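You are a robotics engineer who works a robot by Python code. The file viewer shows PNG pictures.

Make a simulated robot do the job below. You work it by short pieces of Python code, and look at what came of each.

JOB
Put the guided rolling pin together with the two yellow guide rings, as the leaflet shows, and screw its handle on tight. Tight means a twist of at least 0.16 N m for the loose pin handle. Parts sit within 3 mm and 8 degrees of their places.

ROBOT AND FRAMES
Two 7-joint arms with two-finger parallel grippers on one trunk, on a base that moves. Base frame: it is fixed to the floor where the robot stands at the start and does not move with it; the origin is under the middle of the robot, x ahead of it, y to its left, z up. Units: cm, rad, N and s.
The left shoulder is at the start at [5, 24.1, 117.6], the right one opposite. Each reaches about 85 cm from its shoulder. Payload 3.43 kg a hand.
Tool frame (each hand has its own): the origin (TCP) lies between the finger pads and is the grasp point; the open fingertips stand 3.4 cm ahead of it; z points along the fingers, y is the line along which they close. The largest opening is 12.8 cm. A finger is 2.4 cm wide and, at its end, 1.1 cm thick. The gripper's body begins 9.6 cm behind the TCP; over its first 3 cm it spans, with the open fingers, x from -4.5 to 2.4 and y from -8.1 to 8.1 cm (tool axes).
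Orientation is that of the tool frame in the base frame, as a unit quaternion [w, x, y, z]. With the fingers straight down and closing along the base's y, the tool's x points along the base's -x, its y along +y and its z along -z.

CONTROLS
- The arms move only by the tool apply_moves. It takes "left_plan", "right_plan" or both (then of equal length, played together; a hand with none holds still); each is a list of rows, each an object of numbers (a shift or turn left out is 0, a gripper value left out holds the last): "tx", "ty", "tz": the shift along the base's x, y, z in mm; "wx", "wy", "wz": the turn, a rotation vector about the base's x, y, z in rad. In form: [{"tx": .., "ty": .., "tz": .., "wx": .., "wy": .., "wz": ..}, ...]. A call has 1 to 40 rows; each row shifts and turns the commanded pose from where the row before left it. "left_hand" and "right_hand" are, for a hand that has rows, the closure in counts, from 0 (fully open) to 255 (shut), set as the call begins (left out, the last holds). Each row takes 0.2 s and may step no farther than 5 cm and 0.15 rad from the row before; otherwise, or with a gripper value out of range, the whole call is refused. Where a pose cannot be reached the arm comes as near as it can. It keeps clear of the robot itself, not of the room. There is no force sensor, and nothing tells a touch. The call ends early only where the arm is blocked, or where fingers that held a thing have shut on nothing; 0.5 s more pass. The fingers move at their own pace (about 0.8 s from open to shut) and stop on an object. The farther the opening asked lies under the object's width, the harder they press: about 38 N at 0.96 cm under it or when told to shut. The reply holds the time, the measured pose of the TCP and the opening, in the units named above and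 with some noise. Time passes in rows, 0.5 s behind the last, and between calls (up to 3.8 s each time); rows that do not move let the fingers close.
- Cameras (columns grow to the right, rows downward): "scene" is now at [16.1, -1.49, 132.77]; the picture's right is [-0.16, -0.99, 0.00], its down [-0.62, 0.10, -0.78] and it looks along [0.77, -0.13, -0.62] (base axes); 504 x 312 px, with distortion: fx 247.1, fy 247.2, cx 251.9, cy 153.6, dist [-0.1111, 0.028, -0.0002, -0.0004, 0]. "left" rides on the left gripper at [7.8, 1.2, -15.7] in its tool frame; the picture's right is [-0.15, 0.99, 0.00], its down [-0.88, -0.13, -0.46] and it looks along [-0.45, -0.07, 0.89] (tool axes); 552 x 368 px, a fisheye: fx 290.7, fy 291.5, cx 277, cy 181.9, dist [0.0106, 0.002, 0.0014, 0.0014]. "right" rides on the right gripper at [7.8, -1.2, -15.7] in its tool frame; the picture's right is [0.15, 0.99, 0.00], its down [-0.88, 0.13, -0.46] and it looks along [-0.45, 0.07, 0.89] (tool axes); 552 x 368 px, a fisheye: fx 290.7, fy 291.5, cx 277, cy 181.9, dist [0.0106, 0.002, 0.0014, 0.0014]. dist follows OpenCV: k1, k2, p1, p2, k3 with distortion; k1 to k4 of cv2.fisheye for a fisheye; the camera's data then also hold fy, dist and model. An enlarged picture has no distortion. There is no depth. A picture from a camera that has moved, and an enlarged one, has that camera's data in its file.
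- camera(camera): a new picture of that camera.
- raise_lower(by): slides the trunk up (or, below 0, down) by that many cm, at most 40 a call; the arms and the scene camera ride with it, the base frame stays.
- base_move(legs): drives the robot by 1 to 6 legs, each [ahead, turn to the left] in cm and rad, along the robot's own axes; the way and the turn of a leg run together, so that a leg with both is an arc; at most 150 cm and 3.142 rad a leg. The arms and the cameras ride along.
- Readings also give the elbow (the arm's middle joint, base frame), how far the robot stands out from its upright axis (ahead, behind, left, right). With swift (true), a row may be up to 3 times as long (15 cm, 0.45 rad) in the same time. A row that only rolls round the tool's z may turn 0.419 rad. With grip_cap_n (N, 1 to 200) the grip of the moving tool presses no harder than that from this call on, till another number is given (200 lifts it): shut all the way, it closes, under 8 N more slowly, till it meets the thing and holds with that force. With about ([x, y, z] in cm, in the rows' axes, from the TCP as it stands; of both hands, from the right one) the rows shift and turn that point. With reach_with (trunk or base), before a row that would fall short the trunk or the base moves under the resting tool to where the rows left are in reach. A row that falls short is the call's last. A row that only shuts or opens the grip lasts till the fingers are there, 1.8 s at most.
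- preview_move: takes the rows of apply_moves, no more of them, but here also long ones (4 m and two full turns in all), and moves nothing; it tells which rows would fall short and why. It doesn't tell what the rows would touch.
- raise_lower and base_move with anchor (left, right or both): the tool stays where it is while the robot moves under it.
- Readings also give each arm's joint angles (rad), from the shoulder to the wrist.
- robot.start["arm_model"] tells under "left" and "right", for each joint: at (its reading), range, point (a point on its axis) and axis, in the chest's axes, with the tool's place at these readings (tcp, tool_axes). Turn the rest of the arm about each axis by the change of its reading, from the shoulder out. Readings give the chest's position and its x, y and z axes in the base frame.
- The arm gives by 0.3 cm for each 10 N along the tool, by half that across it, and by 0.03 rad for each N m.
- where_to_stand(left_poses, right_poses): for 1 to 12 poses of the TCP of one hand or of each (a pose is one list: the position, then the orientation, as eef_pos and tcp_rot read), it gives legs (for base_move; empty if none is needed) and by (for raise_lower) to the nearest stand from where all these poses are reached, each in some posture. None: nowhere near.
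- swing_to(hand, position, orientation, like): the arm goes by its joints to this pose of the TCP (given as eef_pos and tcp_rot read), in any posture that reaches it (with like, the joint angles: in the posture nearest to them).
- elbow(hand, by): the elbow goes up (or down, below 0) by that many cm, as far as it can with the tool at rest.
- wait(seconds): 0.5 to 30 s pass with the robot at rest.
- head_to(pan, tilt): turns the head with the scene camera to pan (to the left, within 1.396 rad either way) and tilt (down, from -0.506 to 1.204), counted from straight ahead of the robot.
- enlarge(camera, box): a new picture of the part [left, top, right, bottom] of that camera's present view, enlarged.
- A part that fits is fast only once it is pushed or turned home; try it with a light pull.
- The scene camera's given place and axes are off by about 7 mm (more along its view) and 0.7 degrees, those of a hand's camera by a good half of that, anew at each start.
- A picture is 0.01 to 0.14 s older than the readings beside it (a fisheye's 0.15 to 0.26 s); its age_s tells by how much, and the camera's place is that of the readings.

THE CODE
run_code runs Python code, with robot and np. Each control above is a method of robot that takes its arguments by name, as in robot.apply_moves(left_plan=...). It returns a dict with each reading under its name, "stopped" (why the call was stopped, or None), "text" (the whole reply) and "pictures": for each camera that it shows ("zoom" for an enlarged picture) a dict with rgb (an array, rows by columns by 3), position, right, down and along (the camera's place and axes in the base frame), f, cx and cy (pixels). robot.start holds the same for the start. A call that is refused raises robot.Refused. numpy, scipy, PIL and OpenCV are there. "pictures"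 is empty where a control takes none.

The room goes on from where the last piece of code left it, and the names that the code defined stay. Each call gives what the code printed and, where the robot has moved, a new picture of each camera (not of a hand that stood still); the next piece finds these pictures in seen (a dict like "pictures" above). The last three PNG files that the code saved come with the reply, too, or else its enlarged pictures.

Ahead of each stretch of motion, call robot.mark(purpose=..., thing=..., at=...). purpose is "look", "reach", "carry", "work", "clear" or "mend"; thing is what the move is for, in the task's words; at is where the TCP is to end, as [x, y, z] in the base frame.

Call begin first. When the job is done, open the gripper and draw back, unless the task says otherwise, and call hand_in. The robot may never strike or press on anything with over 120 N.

Request:
begin()

```text
The code runs in /workdir/runs/start0.
time_s: 0.0
left_eef_pos: [59.07, 14.98, 110.56]
left_tcp_rot: [0.0, -0.001, 1.0, 0.0]
left_grip_width: 12.81
left_joint angles: [2.025, 0.222, -1.963, 0.838, 2.082, -1.667, 0.555]
left_elbow: [32.82, 28.99, 130.03]
right_eef_pos: [30.83, -20.98, 116.26]
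right_tcp_rot: [0.0, 0.001, 1.0, 0.0]
right_grip_width: 12.83
right_joint angles: [1.944, 0.883, -1.173, 2.086, -0.976, 2.011, -1.752]
right_elbow: [24.25, -46.93, 125.7]
trunk travel left (down, up): [-34.7, 5.4]
robot x, y, heading: [0.19, 0.08, 0.001]
stands out: [63.8, 28.0, 36.3, 53.6]
chest position: [0.15, -0.02, 117.48]
chest axes: [[1.0, 0.0, 0.0], [0.0, 1.0, 0.0], [0.0, 0.0, 1.0]]
head pan, tilt: [-0.161, 0.675]
at 0 s; pictures: scene, right, left
```

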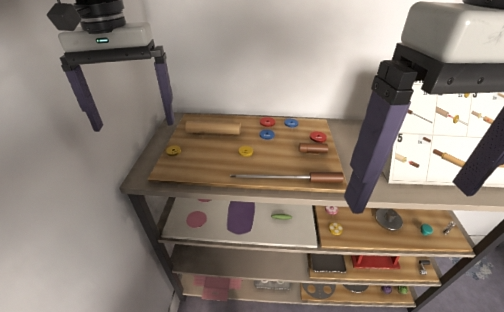

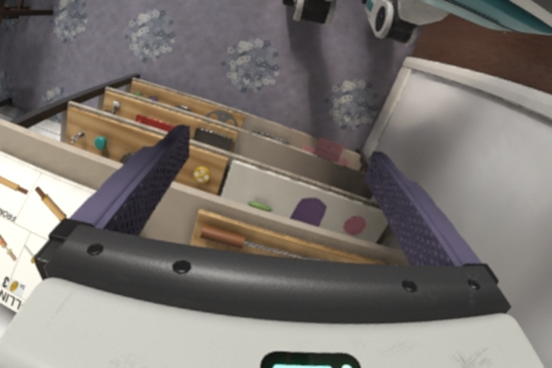

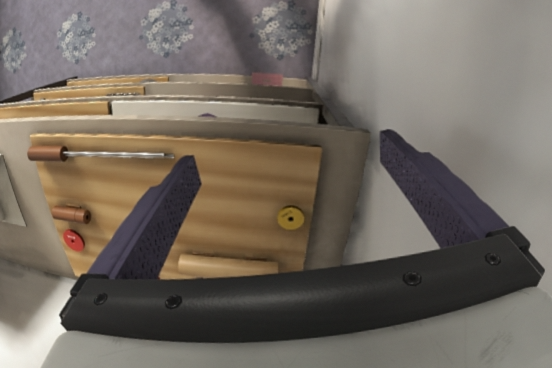

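```python
print(robot.start.keys())
print(robot.start['text'])
print(robot.start['arm_model'])
from PIL import Image
z=robot.enlarge(camera='scene',box=[140,100,360,200])
print(z['text'])
print({k:v for k,v in z['pictures']['zoom'].items() if k!='rgb'}, z['pictures']['zoom']['rgb'].shape)
z2=robot.enlarge(camera='scene',box=[370,80,504,200])
```

```text
dict_keys(['stopped', 'text', 'time_s', 'left_eef_pos', 'left_tcp_rot', 'left_grip_width', 'left_joint angles', 'left_elbow', 'right_eef_pos', 'right_tcp_rot', 'right_grip_width', 'right_joint angles', 'right_elbow', 'trunk travel left (down, up)', 'robot x, y, heading', 'stands out', 'chest position', 'chest axes', 'head pan, tilt', 'pictures', 'arm_model'])
time_s: 0.0
left_eef_pos: [59.07, 14.98, 110.56]
left_tcp_rot: [0.0, -0.001, 1.0, 0.0]
left_grip_width: 12.81
left_joint angles: [2.025, 0.222, -1.963, 0.838, 2.082, -1.667, 0.555]
left_elbow: [32.82, 28.99, 130.03]
right_eef_pos: [30.83, -20.98, 116.26]
right_tcp_rot: [0.0, 0.001, 1.0, 0.0]
right_grip_width: 12.83
right_joint angles: [1.944, 0.883, -1.173, 2.086, -0.976, 2.011, -1.752]
right_elbow: [24.25, -46.93, 125.7]
trunk travel left (down, up): [-34.7, 5.4]
robot x, y, heading: [0.19, 0.08, 0.001]
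stands out: [63.8, 28.0, 36.3, 53.6]
chest position: [0.15, -0.02, 117.48]
chest axes: [[1.0, 0.0, 0.0], [0.0, 1.0, 0.0], [0.0, 0.0, 1.0]]
head pan, tilt: [-0.161, 0.675]
{'left': {'at': [2.02388, 0.22113, -1.96297, 0.83723, 2.08288, -1.66661, 0.55467], 'range': [[-1.15192, 2.96706], [-0.40143, 2.56563], [-2.56563, 2.56563], [0.03491, 2.51327], [-2.86234, 2.86234], [-2.00713, 2.00713], [-3.00197, 3.00197]], 'point': [[5.0, 17.67, 0.0], [5.0, 24.11, 0.0], [13.16, 26.15, 3.97], [32.89, 29.11, 12.73], [41.86, 25.62, 14.63], [59.14, 14.96, 16.6], [59.14, 14.95, 11.1]], 'axis': [[0.0, -1.0, 0.0], [-0.4378, 0.0, 0.8991], [-0.8772, -0.2193, -0.4271], [0.3292, 0.3729, -0.8675], [-0.8469, 0.5229, -0.0966], [-0.5253, -0.8509, -0.0002], [-0.0009, 0.0003, 1.0]], 'slides': [False, False, False, False, False, False, False], 'tcp': [59.16, 14.95, -7.0], 'tool_axes': [[-1.0, -0.0016, -0.0009], [-0.0016, 1.0, -0.0003], [0.0009, -0.0003, -1.0]]}, 'right': {'at': [1.9443, 0.88314, -1.17321, 2.08567, -0.97599, 2.00992, -1.75161], 'range': [[-1.15192, 2.96706], [-0.40143, 2.56563], [-2.56563, 2.56563], [0.03491, 2.51327], [-2.86234, 2.86234], [-2.00713, 2.00713], [-3.00197, 3.00197]], 'point': [[5.0, -17.68, 0.0], [5.0, -24.12, 0.0], [10.5, -31.3, 2.15], [24.36, -46.9, 8.42], [27.47, -39.13, 13.52], [30.81, -20.97, 22.21], [30.81, -20.97, 16.71]], 'axis': [[0.0, -1.0, 0.0], [0.3648, 0.0, -0.9311], [0.5909, -0.7728, 0.2316], [-0.615, -0.2458, 0.7492], [0.1634, 0.8898, 0.426], [-0.9835, 0.1807, -0.0002], [0.0004, 0.0008, -1.0]], 'slides': [False, False, False, False, False, False, False], 'tcp': [30.82, -20.95, -1.39], 'tool_axes': [[-1.0, 0.0009, -0.0004], [0.0009, 1.0, 0.0008], [0.0004, 0.0008, -1.0]]}}
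2.23 times; it has an f, cx and cy of its own
{'position': array([ 16.1 ,  -1.49, 132.77]), 'right': array([-0.1607, -0.987 ,  0.    ]), 'down': array([-0.6165,  0.1004, -0.7809]), 'along': array([ 0.7707, -0.1255, -0.6247]), 'f': 550.9, 'cx': 256.3, 'cy': 164.5, 'age_s': 0.038} (313, 504, 3)
at 0 s; pictures: 002_zoom.png, 003_zoom.png
```

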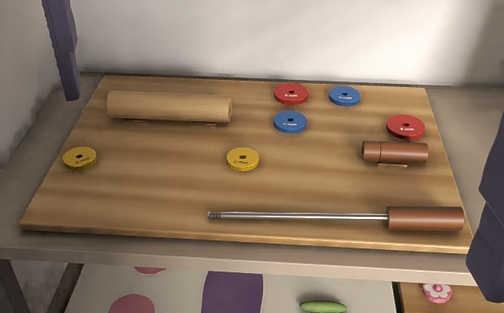

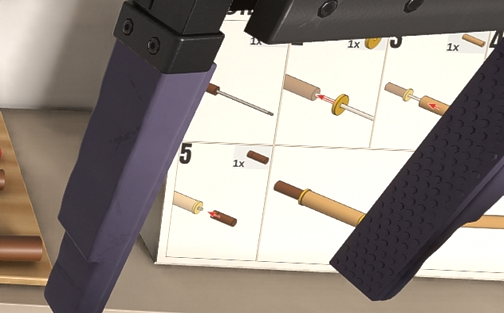

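```python
def zoom(cam,box,name=None,scale=2):
    z=robot.enlarge(camera=cam,box=box)['pictures']['zoom']
    if name:
        im=Image.fromarray(z['rgb']); im=im.resize((im.width*scale,im.height*scale),Image.LANCZOS); im.save(name)
    return z
Z={}
Z['a']=zoom('scene',[160,110,260,170],'a.png')
Z['b']=zoom('scene',[250,110,340,166],'b.png')
Z['c']=zoom('right',[0,130,120,330],'c.png')
for k in Z: print({a:v for a,v in Z[k].items() if a!='rgb'})
```

```text
{'position': array([ 16.1 ,  -1.49, 132.77]), 'right': array([-0.1607, -0.987 ,  0.    ]), 'down': array([-0.6165,  0.1004, -0.7809]), 'along': array([ 0.7707, -0.1255, -0.6247]), 'f': 1223.6, 'cx': 463.5, 'cy': 225.0, 'age_s': 0.038}
{'position': array([ 16.1 ,  -1.49, 132.77]), 'right': array([-0.1607, -0.987 ,  0.    ]), 'down': array([-0.6165,  0.1004, -0.7809]), 'along': array([ 0.7707, -0.1255, -0.6247]), 'f': 1357.5, 'cx': 10.9, 'cy': 243.4, 'age_s': 0.038}
{'position': array([ 22.98, -22.06, 131.91]), 'right': array([-1.447e-01,  9.895e-01,  7.000e-04]), 'down': array([0.8808, 0.1286, 0.4558]), 'along': array([ 0.451 ,  0.0666, -0.8901]), 'f': 501.9, 'cx': 822.3, 'cy': 130.5, 'age_s': 0.212}
at 0 s; pictures: a.png, b.png, c.png
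```

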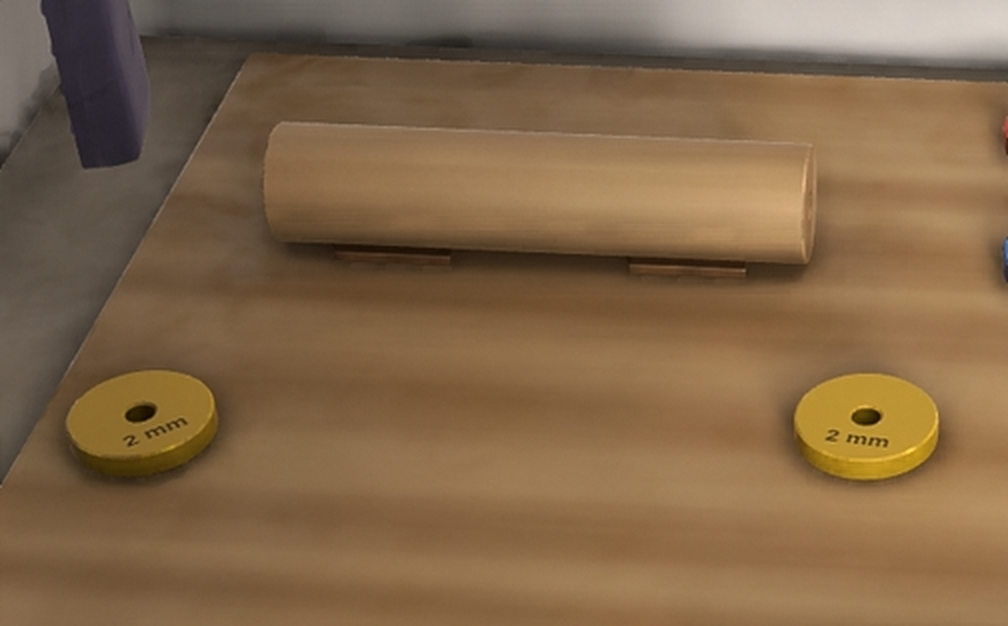

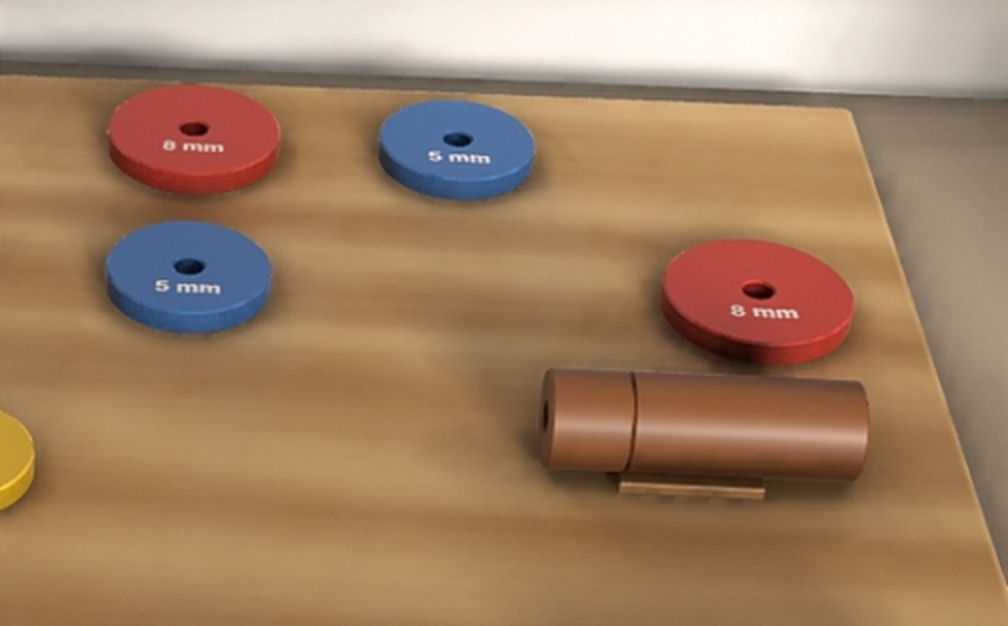

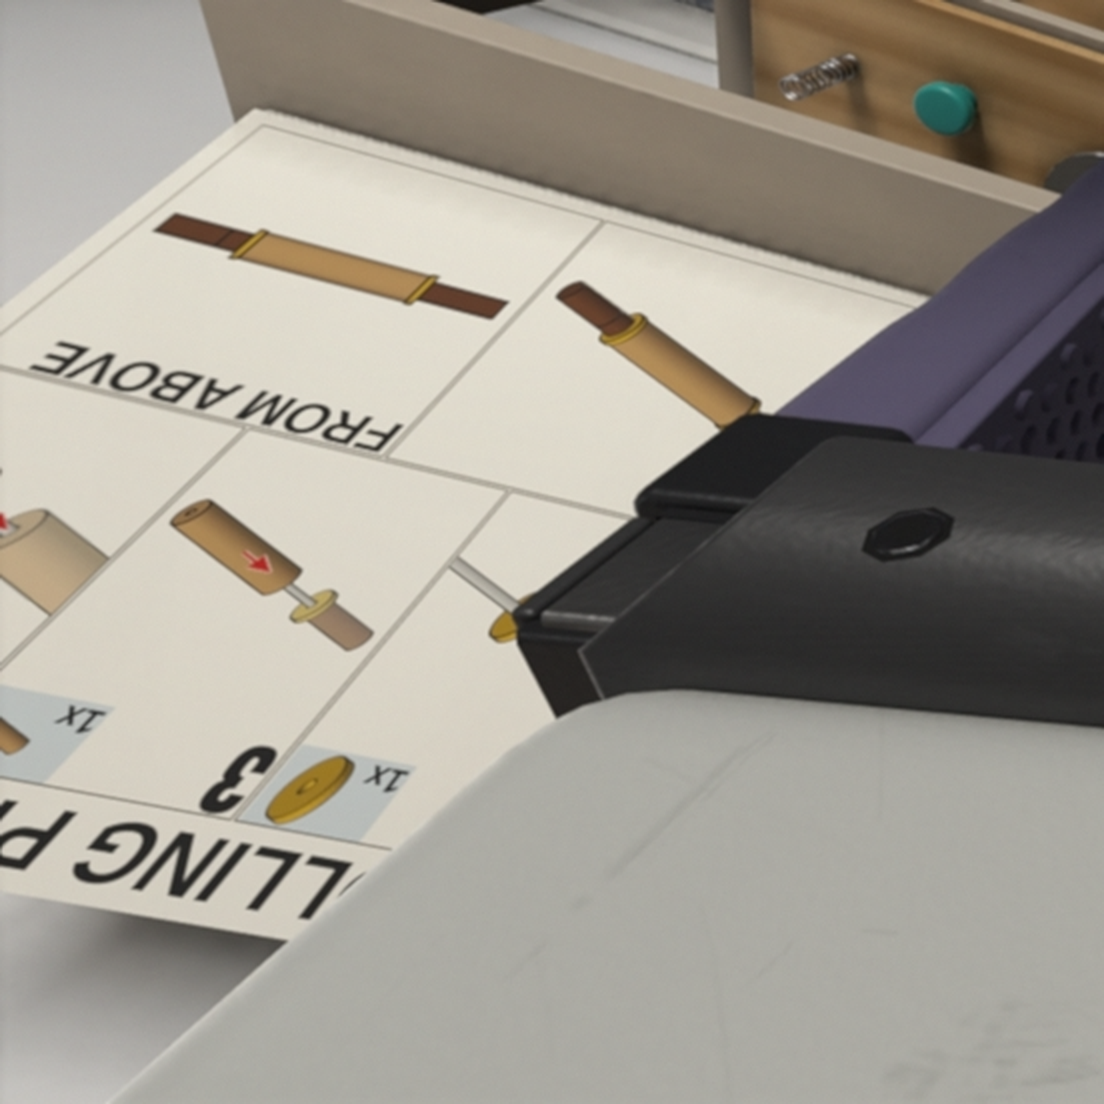

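```python
Z['d']=zoom('scene',[222,150,352,200],'a.png')
Z['e']=zoom('left',[20,120,200,260],'b.png')
Z['f']=zoom('left',[160,180,330,290],'c.png')
for k in 'def': print({a:v for a,v in Z[k].items() if a!='rgb'},Z[k]['rgb'].shape)
```

```text
{'position': array([ 16.1 ,  -1.49, 132.77]), 'right': array([-0.1607, -0.987 ,  0.    ]), 'down': array([-0.6165,  0.1004, -0.7809]), 'along': array([ 0.7707, -0.1255, -0.6247]), 'f': 940.4, 'cx': 114.1, 'cy': 72.9, 'age_s': 0.038} (313, 504, 3)
{'position': array([ 51.37,  15.97, 126.2 ]), 'right': array([0.1457, 0.9894, 0.0016]), 'down': array([ 0.8805, -0.1305,  0.4556]), 'along': array([ 0.451 , -0.065 , -0.8902]), 'f': 570.4, 'cx': 706.5, 'cy': 252.6, 'age_s': 0.213} (552, 552, 3)
{'position': array([ 51.37,  15.97, 126.2 ]), 'right': array([0.1457, 0.9894, 0.0016]), 'down': array([ 0.8805, -0.1305,  0.4556]), 'along': array([ 0.451 , -0.065 , -0.8902]), 'f': 863.4, 'cx': 385.2, 'cy': 101.2, 'age_s': 0.213} (552, 552, 3)
at 0 s; pictures: a.png, b.png, c.png
```

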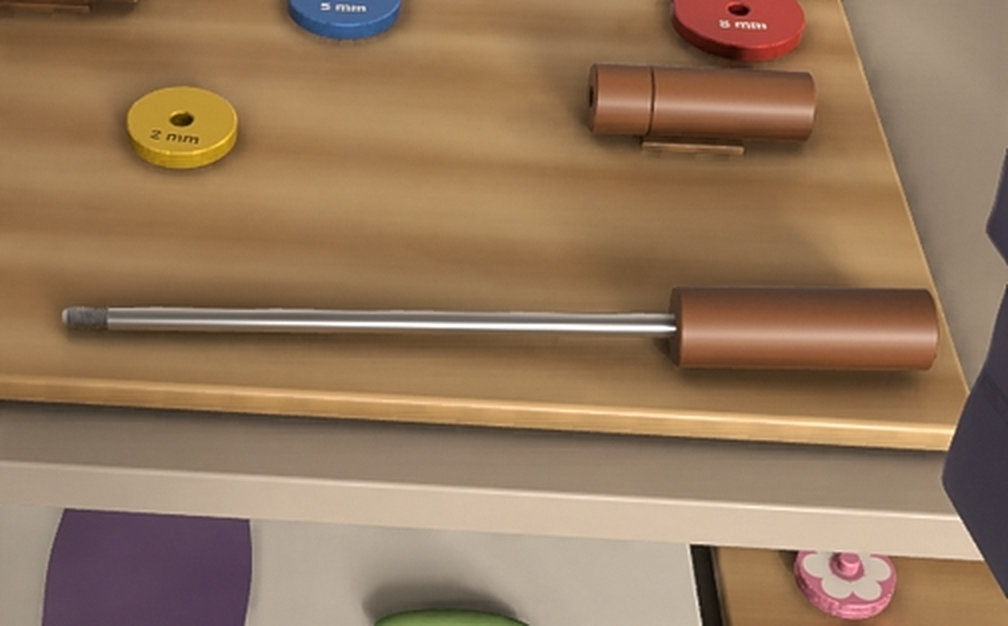

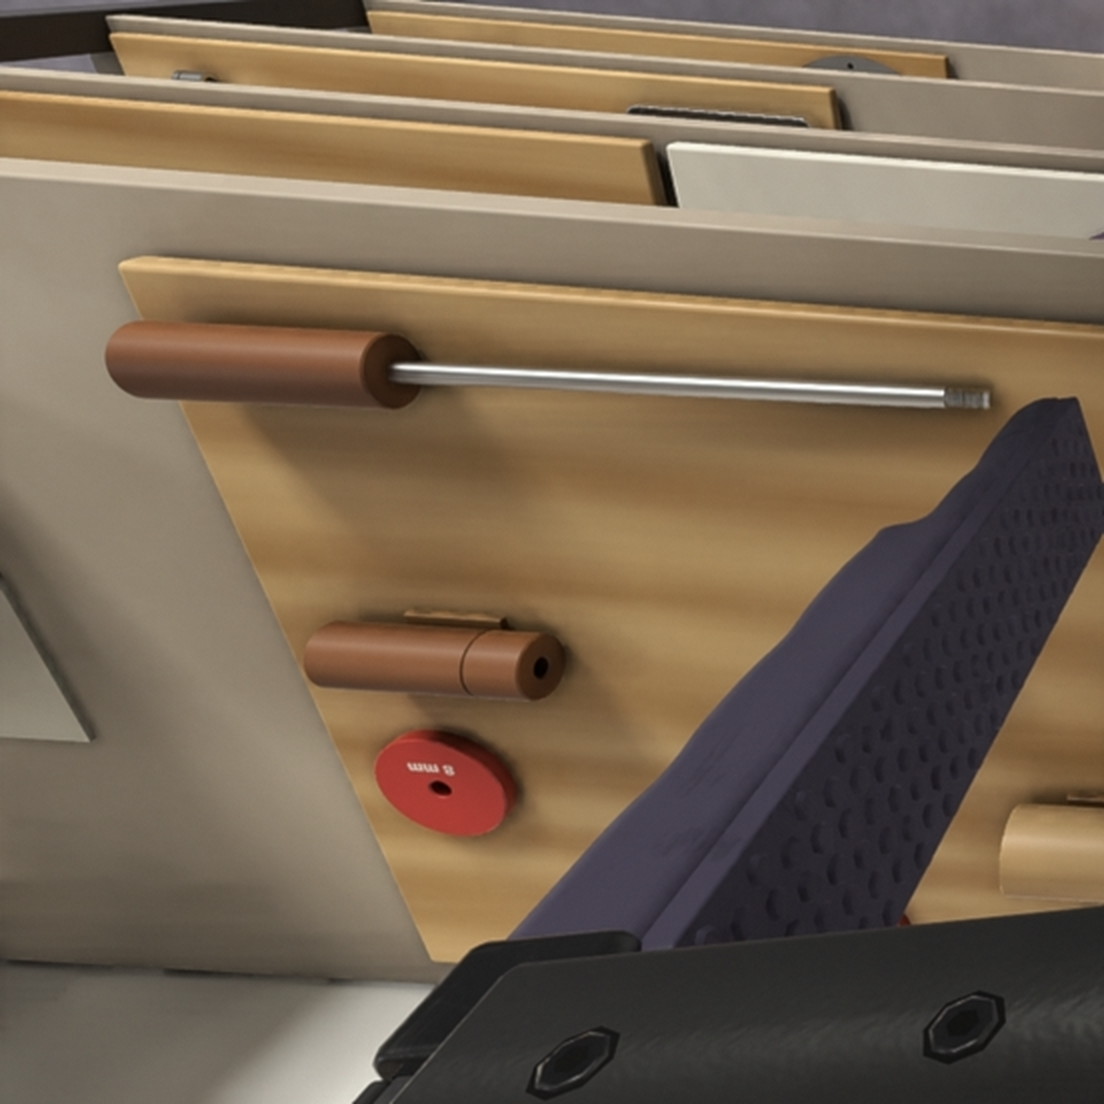

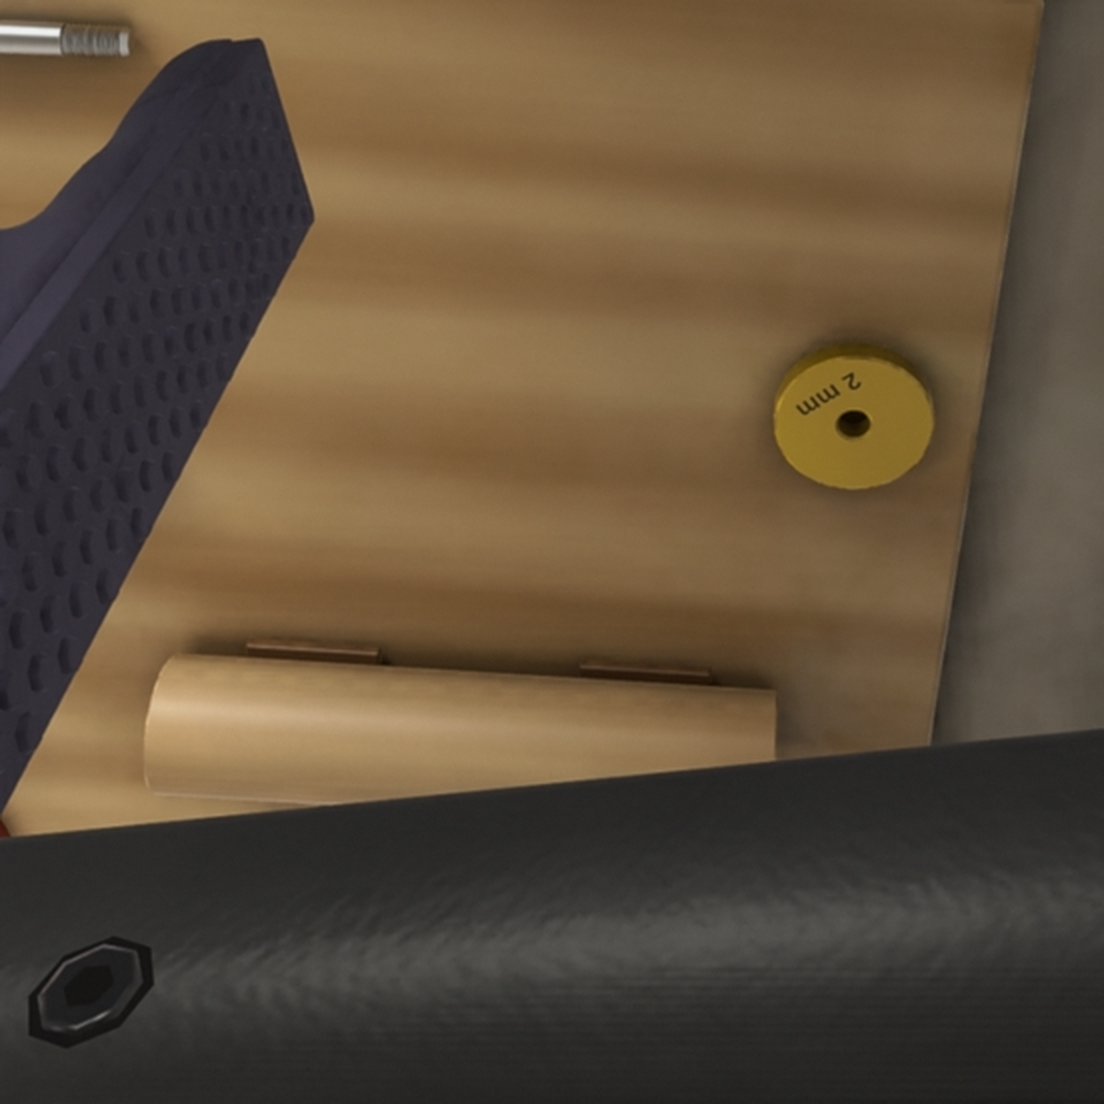

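```python
np.set_printoptions(precision=3,suppress=True,linewidth=150)
def ray(z,u,v,s=2):
    u=(u+0.5)/s-0.5; v=(v+0.5)/s-0.5
    d=np.array(z['along'])+np.array(z['right'])*(u-z['cx'])/z['f']+np.array(z['down'])*(v-z['cy'])/z.get('fy',z['f'])
    return np.array(z['position'],float),d/np.linalg.norm(d)
def tri(*rs):
    A=np.zeros((3,3));b=np.zeros(3)
    for p,d in rs:
        M=np.eye(3)-np.outer(d,d);A+=M;b+=M@p
    x=np.linalg.solve(A,b)
    return x,[round(float(np.linalg.norm(np.cross(x-p,d))),3) for p,d in rs]
def onz(r,h):
    p,d=r; return p+d*(h-p[2])/d[2]
print('ringL',tri(ray(Z['a'],141,412),ray(Z['f'],853,424)))
print('red',tri(ray(Z['b'],758,290),ray(Z['e'],440,788)))
print('hole',tri(ray(Z['b'],545,417),ray(Z['e'],541,667)))
print('tip',tri(ray(Z['d'],63,318),ray(Z['e'],990,399)))
print('thread start',tri(ray(Z['d'],108,319),ray(Z['e'],945,397)))
print('rod base',tri(ray(Z['d'],676,326),ray(Z['e'],393,372)))
print('barrel R',tri(ray(Z['a'],810,203),ray(Z['f'],160,725)))
```

```text
ringL (array([79.776, 13.695, 85.457]), [0.679, 0.679])
red (array([ 80.848, -34.933,  84.643]), [0.457, 0.457])
hole (array([ 74.549, -25.925,  85.54 ]), [0.452, 0.452])
tip (array([65.568, -3.086, 85.028]), [0.539, 0.539])
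thread start (array([65.189, -4.716, 85.109]), [0.507, 0.507])
rod base (array([ 60.939, -24.653,  85.718]), [0.452, 0.452])
barrel R (array([87.293, -8.706, 86.107]), [0.471, 0.471])
at 0 s; pictures: none, as the robot has not moved
```

```python
S0=robot.start['pictures']
for k in S0: print(k,{a:v for a,v in S0[k].items() if a!='rgb'})
def save(p,name,s=2):
    im=Image.fromarray(p['rgb']); im=im.resize((im.width*s,im.height*s),Image.LANCZOS); im.save(name)
save(S0['scene'],'a.png',3);save(S0['left'],'b.png',3);save(S0['right'],'c.png',3)
```

```text
scene {'position': array([ 16.1 ,  -1.49, 132.77]), 'right': array([-0.161, -0.987,  0.   ]), 'down': array([-0.617,  0.1  , -0.781]), 'along': array([ 0.771, -0.126, -0.625]), 'f': 247.1, 'cx': 251.9, 'cy': 153.6, 'fy': 247.2, 'dist': array([-0.111,  0.028, -0.   , -0.   ,  0.   ]), 'model': 'radial', 'age_s': 0.038}
right {'position': array([ 22.98, -22.06, 131.91]), 'right': array([-0.145,  0.99 ,  0.001]), 'down': array([0.881, 0.129, 0.456]), 'along': array([ 0.451,  0.067, -0.89 ]), 'f': 290.7, 'cx': 277.0, 'cy': 181.9, 'fy': 291.5, 'dist': array([0.011, 0.002, 0.001, 0.001]), 'model': 'fisheye', 'age_s': 0.212}
left {'position': array([ 51.37,  15.97, 126.2 ]), 'right': array([0.146, 0.989, 0.002]), 'down': array([ 0.88 , -0.131,  0.456]), 'along': array([ 0.451, -0.065, -0.89 ]), 'f': 290.7, 'cx': 277.0, 'cy': 181.9, 'fy': 291.5, 'dist': array([0.011, 0.002, 0.001, 0.001]), 'model': 'fisheye', 'age_s': 0.213}
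at 0 s; pictures: a.png, b.png, c.png
```

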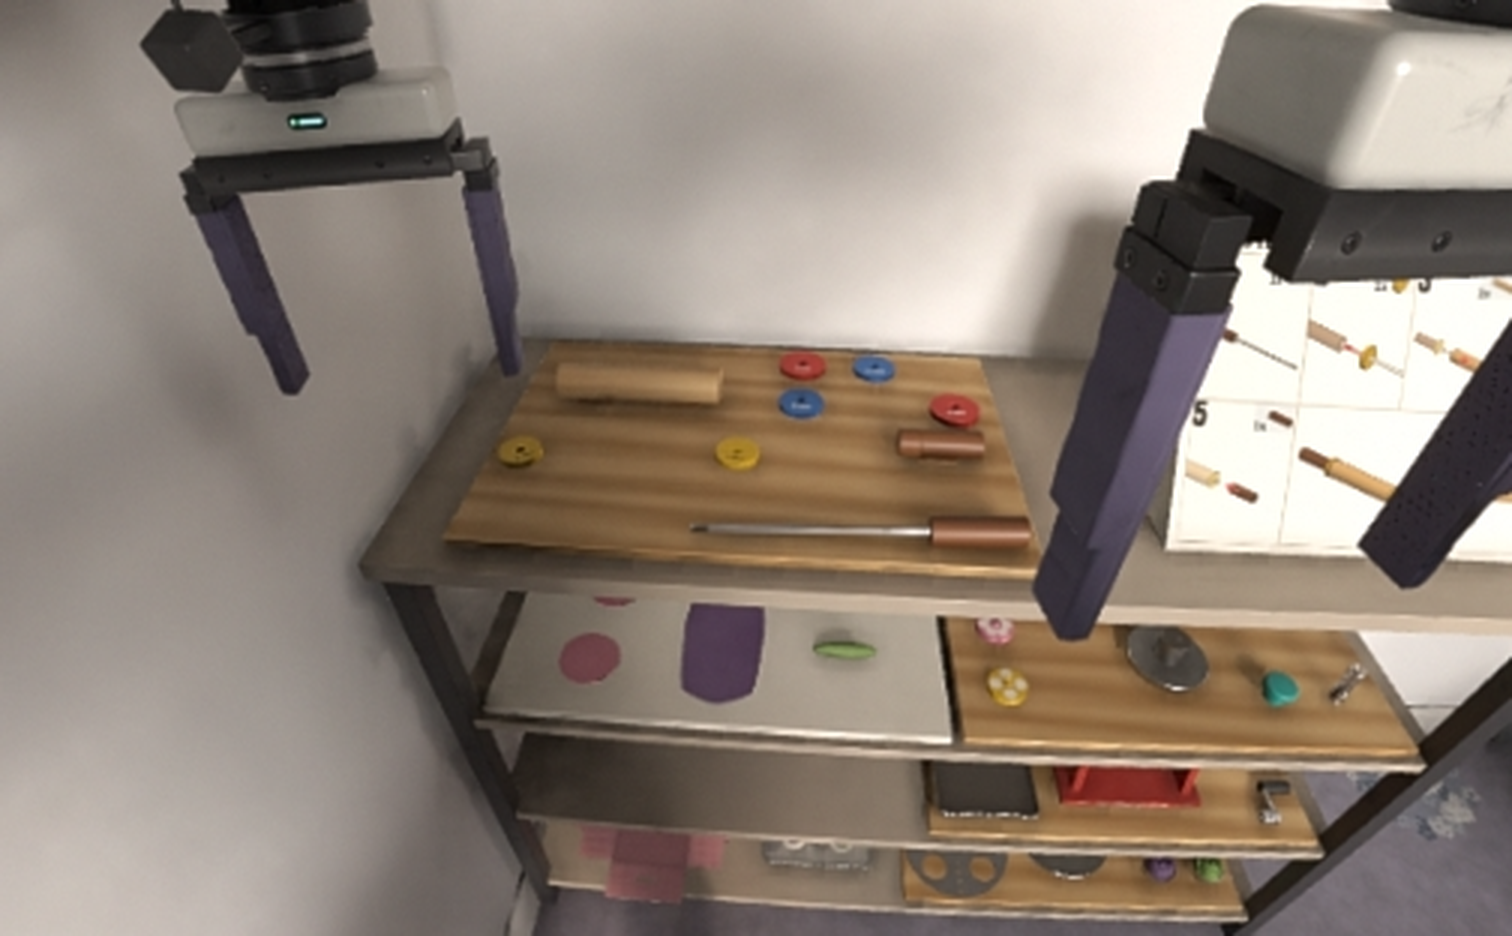

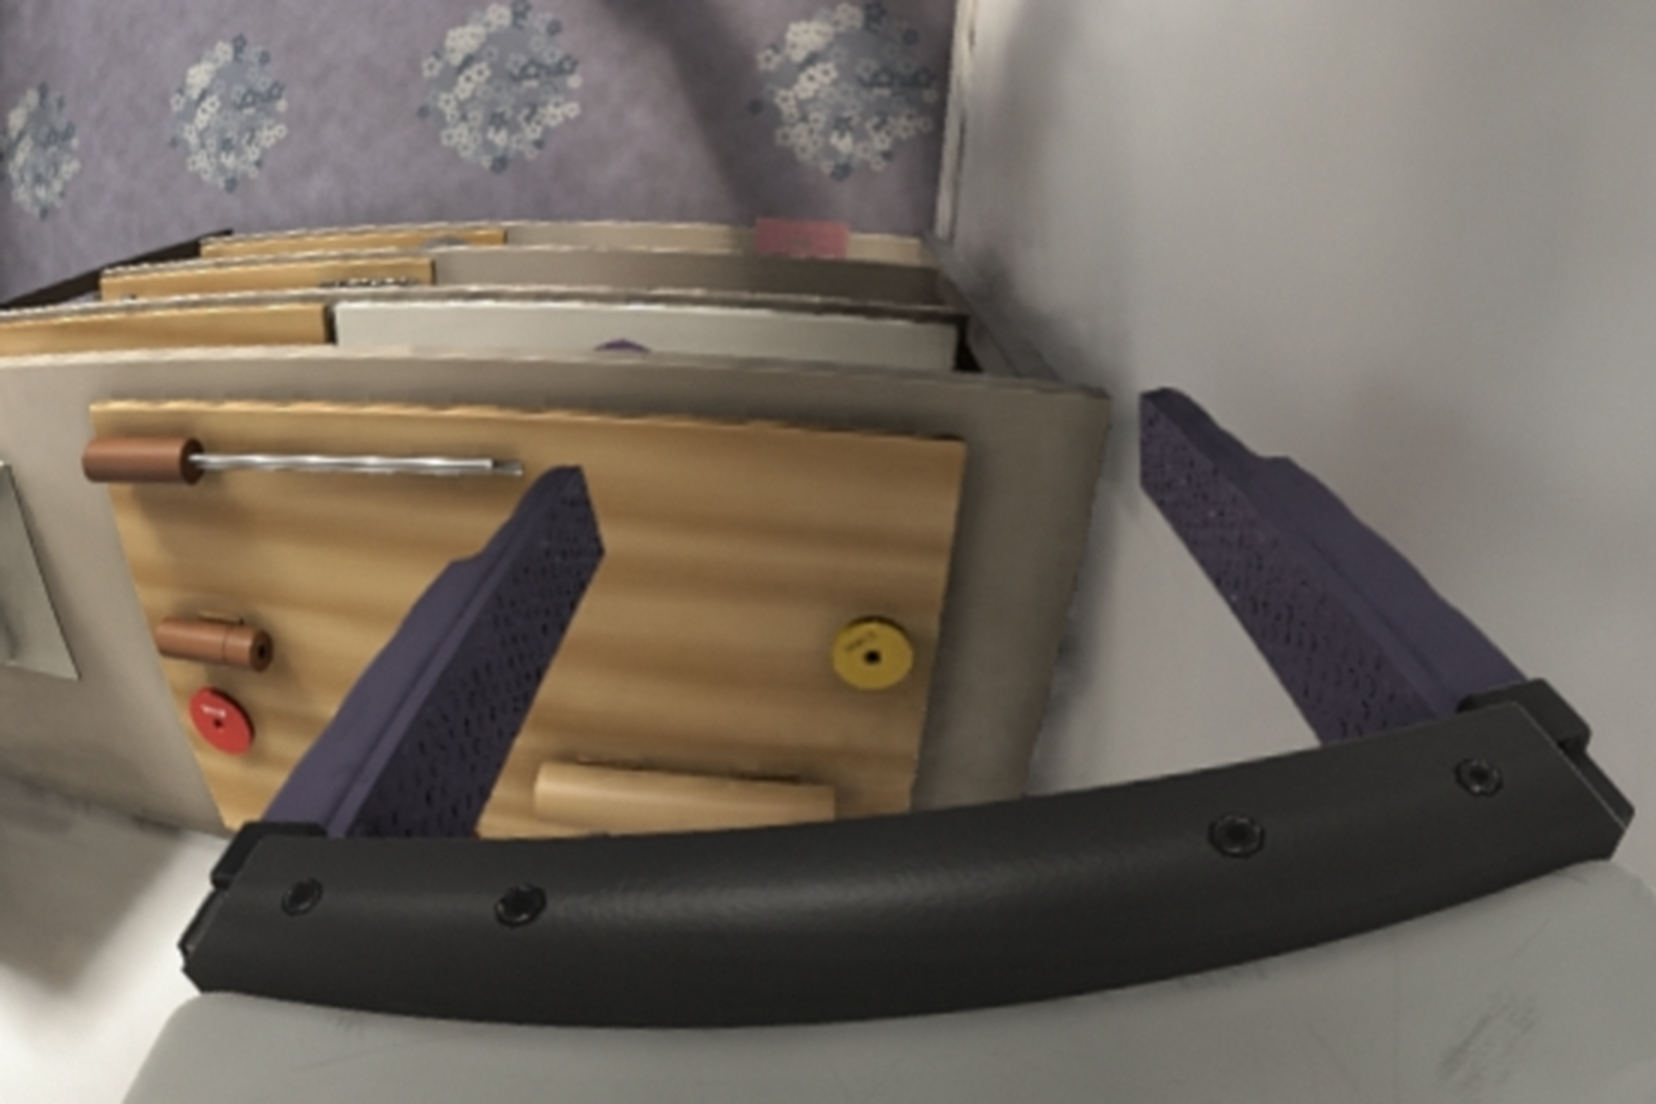

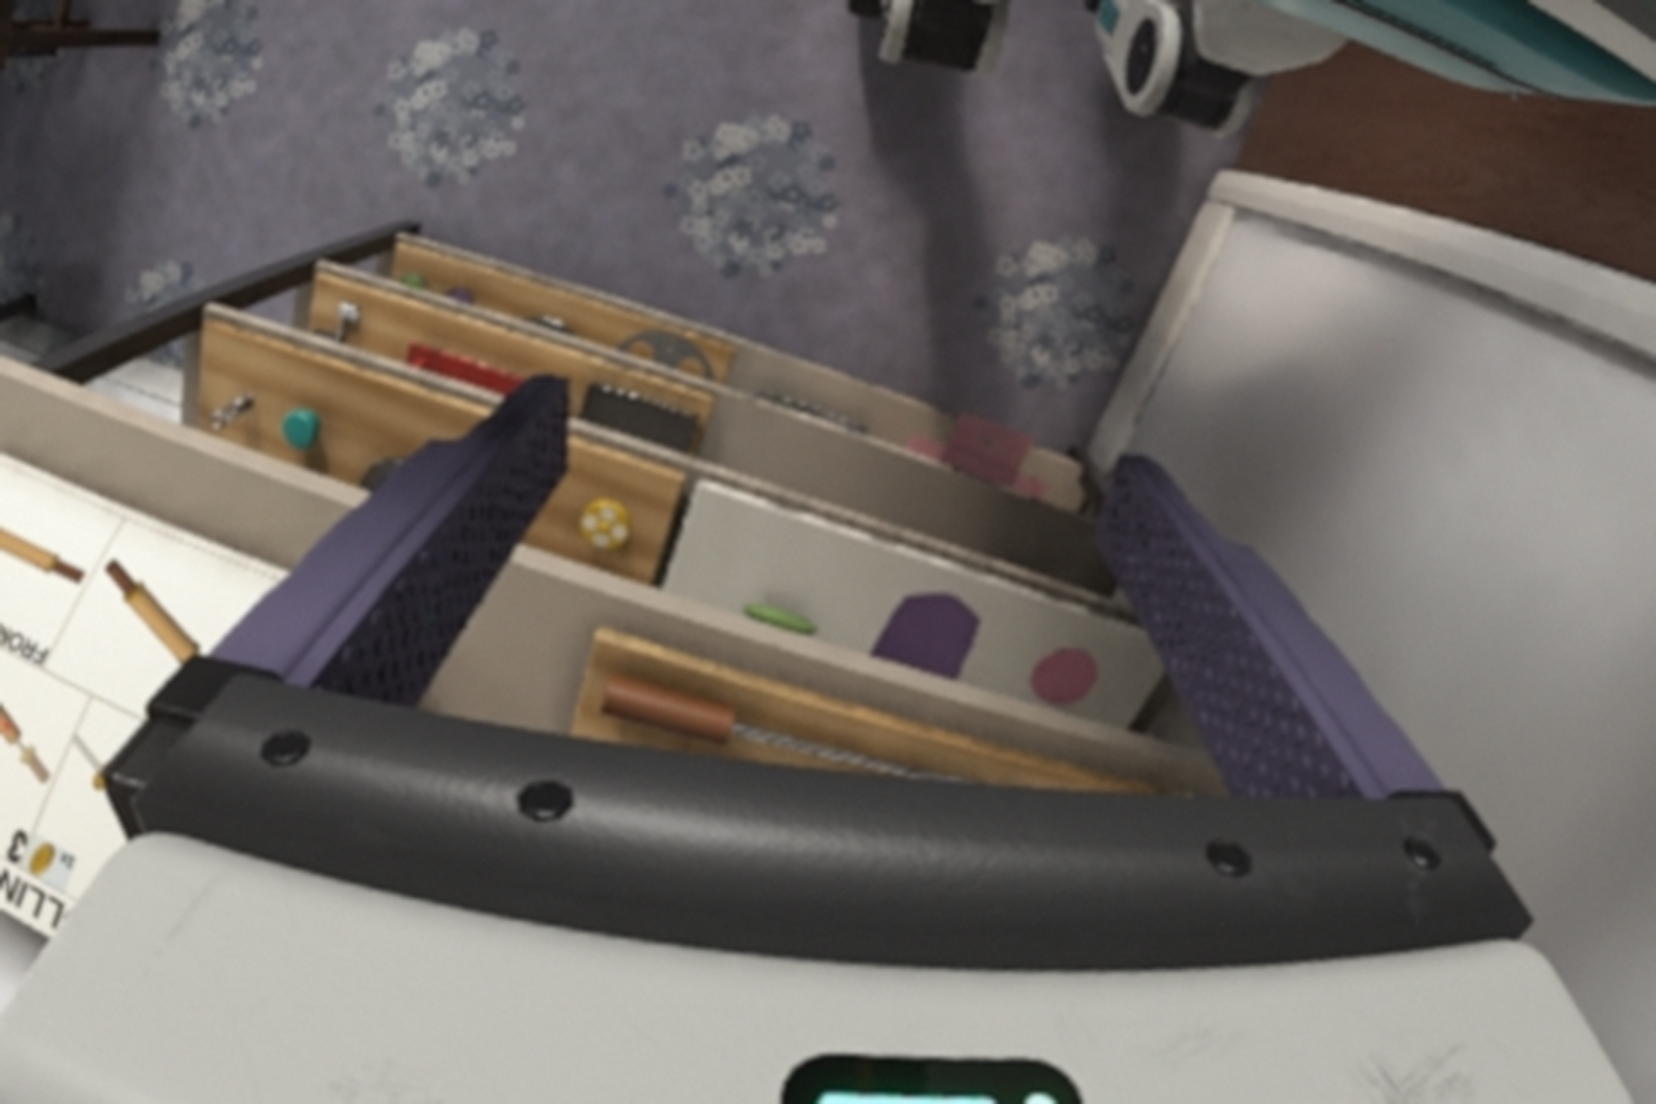

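```python
import cv2
def camray(z,u,v,s=2):
    u=(u+0.5)/s-0.5; v=(v+0.5)/s-0.5
    K=np.array([[z['f'],0,z['cx']],[0,z.get('fy',z['f']),z['cy']],[0,0,1.]])
    m=z.get('model')
    pt=np.array([[[u,v]]],float)
    if m=='fisheye': x,y=cv2.fisheye.undistortPoints(pt,K,np.array(z['dist'],float))[0,0]
    elif m=='radial': x,y=cv2.undistortPoints(pt,K,np.array(z['dist'],float))[0,0]
    else: x,y=(u-z['cx'])/z['f'],(v-z['cy'])/z['f']
    return np.array([x,y,1.])
def ray(z,u,v,s=2):
    x,y,_=camray(z,u,v,s)
    d=np.array(z['along'])+np.array(z['right'])*x+np.array(z['down'])*y
    return np.array(z['position'],float),d/np.linalg.norm(d)
R_,L_,C_=S0['right'],S0['left'],S0['scene']
print('wall floor',onz(ray(R_,1213,175,3),0),onz(ray(R_,1088,445,3),0),onz(ray(L_,957,0,3),0),onz(ray(L_,936,230,3),0))
print('shelf leg R',onz(ray(R_,418,224,3),0),'L',onz(ray(R_,1072,447,3),0))
print('wheels',onz(ray(R_,940,70,3),7),onz(ray(R_,1200,125,3),7),onz(ray(R_,1245,125,3),7))
print('shelf corner FL',tri(ray(C_,361,566,3),ray(L_,1110,397,3)))
print('board FL',tri(ray(C_,446,535,3),ray(L_,964,440,3)))
print('board FR',tri(ray(R_,596,634,3),ray(L_,90,406,3)))
for n,p in dict(BL=(553,341),BR=(979,360),FL=(446,535),y2=(738,451),y1=(520,449)).items(): print(n,onz(ray(C_,*p,3),84.3))
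for n,p in dict(sBL=(520,338),sB=(1085,358),sF=(1000,600),sF2=(1500,612),leaf=(1168,548),leaf2=(1500,558)).items(): print(n,onz(ray(C_,*p,3),83.3))
```

```text
wall floor [17.337 36.953  0.   ] [65.045 26.996  0.   ] [34.646 35.988  0.   ] [67.34  28.843  0.   ]
shelf leg R [ 42.51  -85.534   0.   ] L [65.851 24.344  0.   ]
wheels [11.856 -8.676  7.   ] [10.882 30.107  7.   ] [ 8.855 37.255  7.   ]
shelf corner FL (array([66.335, 27.646, 84.422]), [0.737, 0.737])
board FL (array([67.143, 19.552, 86.215]), [0.841, 0.841])
board FR (array([ 55.51 , -32.967,  84.559]), [0.108, 0.108])
BL [105.68   11.422  84.3  ]
BR [ 91.929 -42.724  84.3  ]
FL [69.663 19.645 84.3  ]
y2 [78.037 -9.556 84.3  ]
y1 [82.197 13.69  84.3  ]
sBL [109.222  16.297  83.3  ]
sB [ 91.949 -58.208  83.3  ]
sF [ 54.536 -29.392  83.3  ]
sF2 [ 44.138 -75.688  83.3  ]
leaf [ 57.657 -48.378  83.3  ]
leaf2 [ 49.909 -82.481  83.3  ]
at 0 s; pictures: none, as the robot has not moved
```

```python
r=robot.camera(camera='left'); print(r.keys(), r['text'])
print({a:v for a,v in r['pictures']['left'].items() if a!='rgb'})
r=robot.preview_move(left_plan=[dict(tx=-50,tz=-100)]); print(r)
def zc(cam,u,v,w=None,name=None,scale=2):
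    W,H=(504,312) if cam=='scene' else (552,368)
    if w is None: w=W/6
    h=w*312/504 if cam=='scene' else w
    l=min(max(u-w/2,0),W-w); t=min(max(v-h/2,0),H-h)
    z=zoom(cam,[int(round(l)),int(round(t)),int(round(l+w)),int(round(t+h))],name,scale); z['cam']=cam
    return z
Z['lf1']=zc('left',190,172);Z['lf2']=zc('left',390,148);Z['rf1']=zc('right',182,143);Z['rf2']=zc('right',378,168)
def mont(zs,name,cols=2,s=1):
    h=max(z['rgb'].shape[0] for z in zs);w=max(z['rgb'].shape[1] for z in zs)
    rows=(len(zs)+cols-1)//cols
    M=np.zeros((rows*h,cols*w,3),np.uint8)
    for i,z in enumerate(zs):
        a=z['rgb'];M[(i//cols)*h:(i//cols)*h+a.shape[0],(i%cols)*w:(i%cols)*w+a.shape[1]]=a
    im=Image.fromarray(M)
    if s!=1: im=im.resize((int(im.width*s),int(im.height*s)),Image.LANCZOS)
    im.save(name)
mont([Z[k] for k in ['lf1','lf2','rf1','rf2']],'a.png')
Z['s1']=zc('scene',97,120);Z['s2']=zc('scene',168,115);Z['s3']=zc('scene',358,198);Z['s4']=zc('scene',466,180)
mont([Z[k] for k in ['s1','s2','s3','s4']],'b.png',s=1.5)
```

```text
dict_keys(['stopped', 'text', 'taken', 'pictures']) taken
{'position': array([ 51.37,  15.97, 126.2 ]), 'right': array([0.146, 0.989, 0.002]), 'down': array([ 0.88 , -0.131,  0.456]), 'along': array([ 0.451, -0.065, -0.89 ]), 'f': 290.7, 'cx': 277.0, 'cy': 181.9, 'fy': 291.5, 'dist': array([0.011, 0.002, 0.001, 0.001]), 'model': 'fisheye', 'age_s': 0.213}
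{'stopped': None, 'text': 'every row is in reach', 'every row is in reach': '', 'pictures': {}}
at 0 s; pictures: scene, a.png, b.png
```

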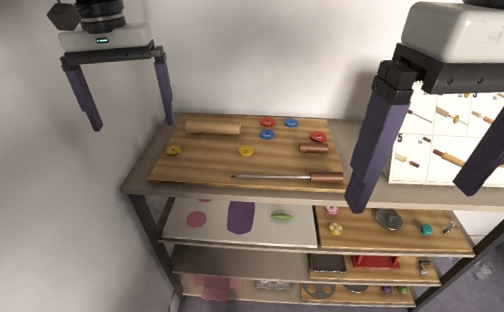

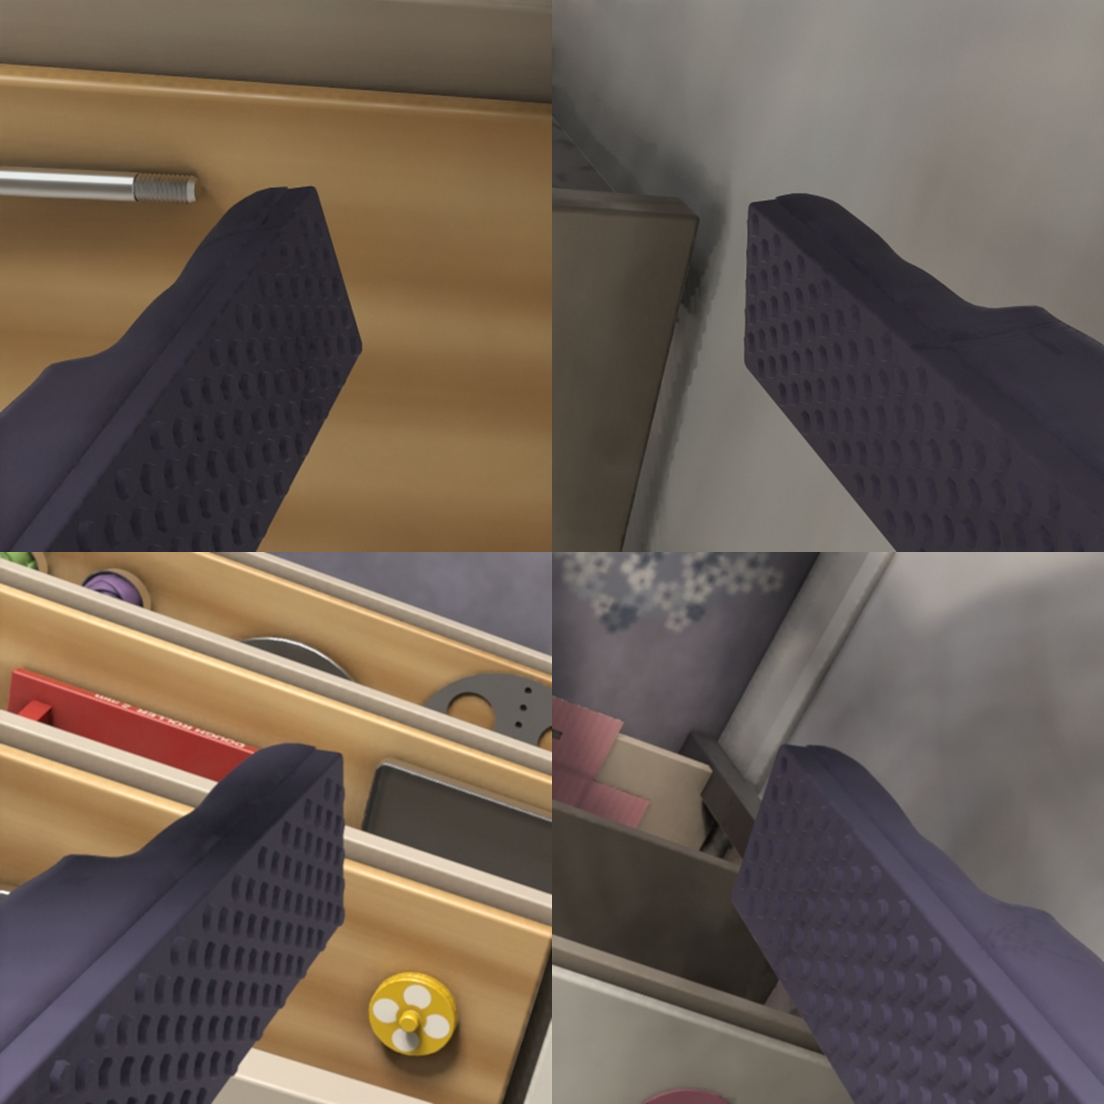

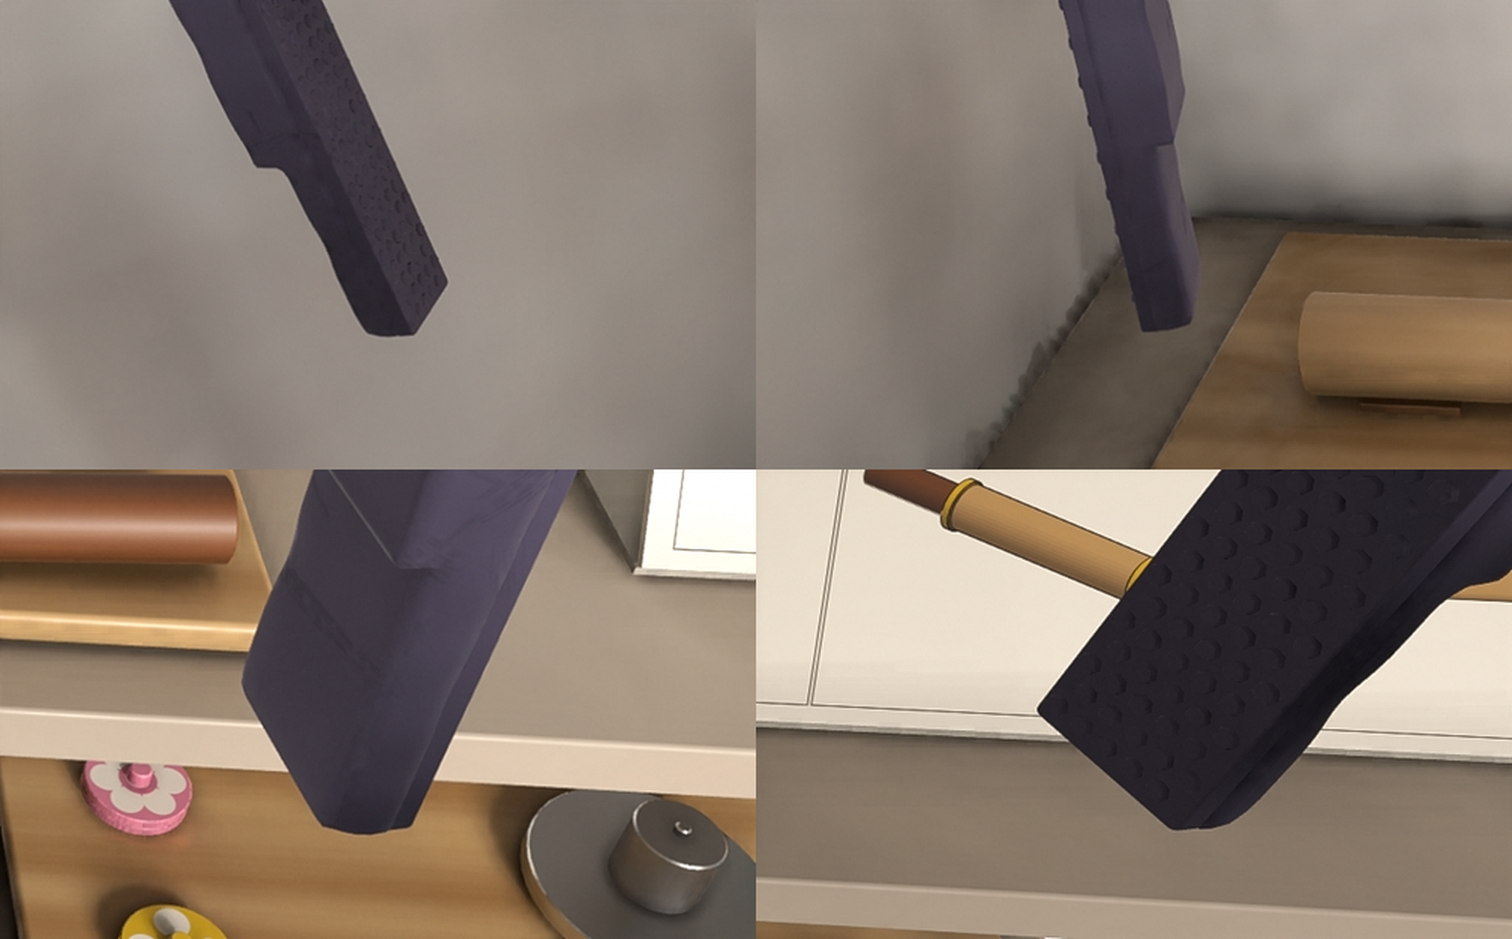

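```python
Z['l1']=zc('left',291,218);Z['l2']=zc('left',75,228);Z['l3']=zc('left',50,150);Z['l4']=zc('left',330,150)
Z['r1']=zc('right',220,220);Z['r2']=zc('right',350,225)
mont([Z[k] for k in ['l1','l2','l3','l4','r1','r2']],'a.png',cols=3)
Z['s5']=zc('scene',170,162);Z['s6']=zc('scene',268,135);Z['s7']=zc('scene',315,140);Z['s8']=zc('scene',268,178);Z['s9']=zc('scene',335,225);Z['s10']=zc('scene',200,220)
mont([Z[k] for k in ['s5','s6','s7','s8','s9','s10']],'b.png',s=1.5)
```

```text
at 0 s; pictures: a.png, b.png
```

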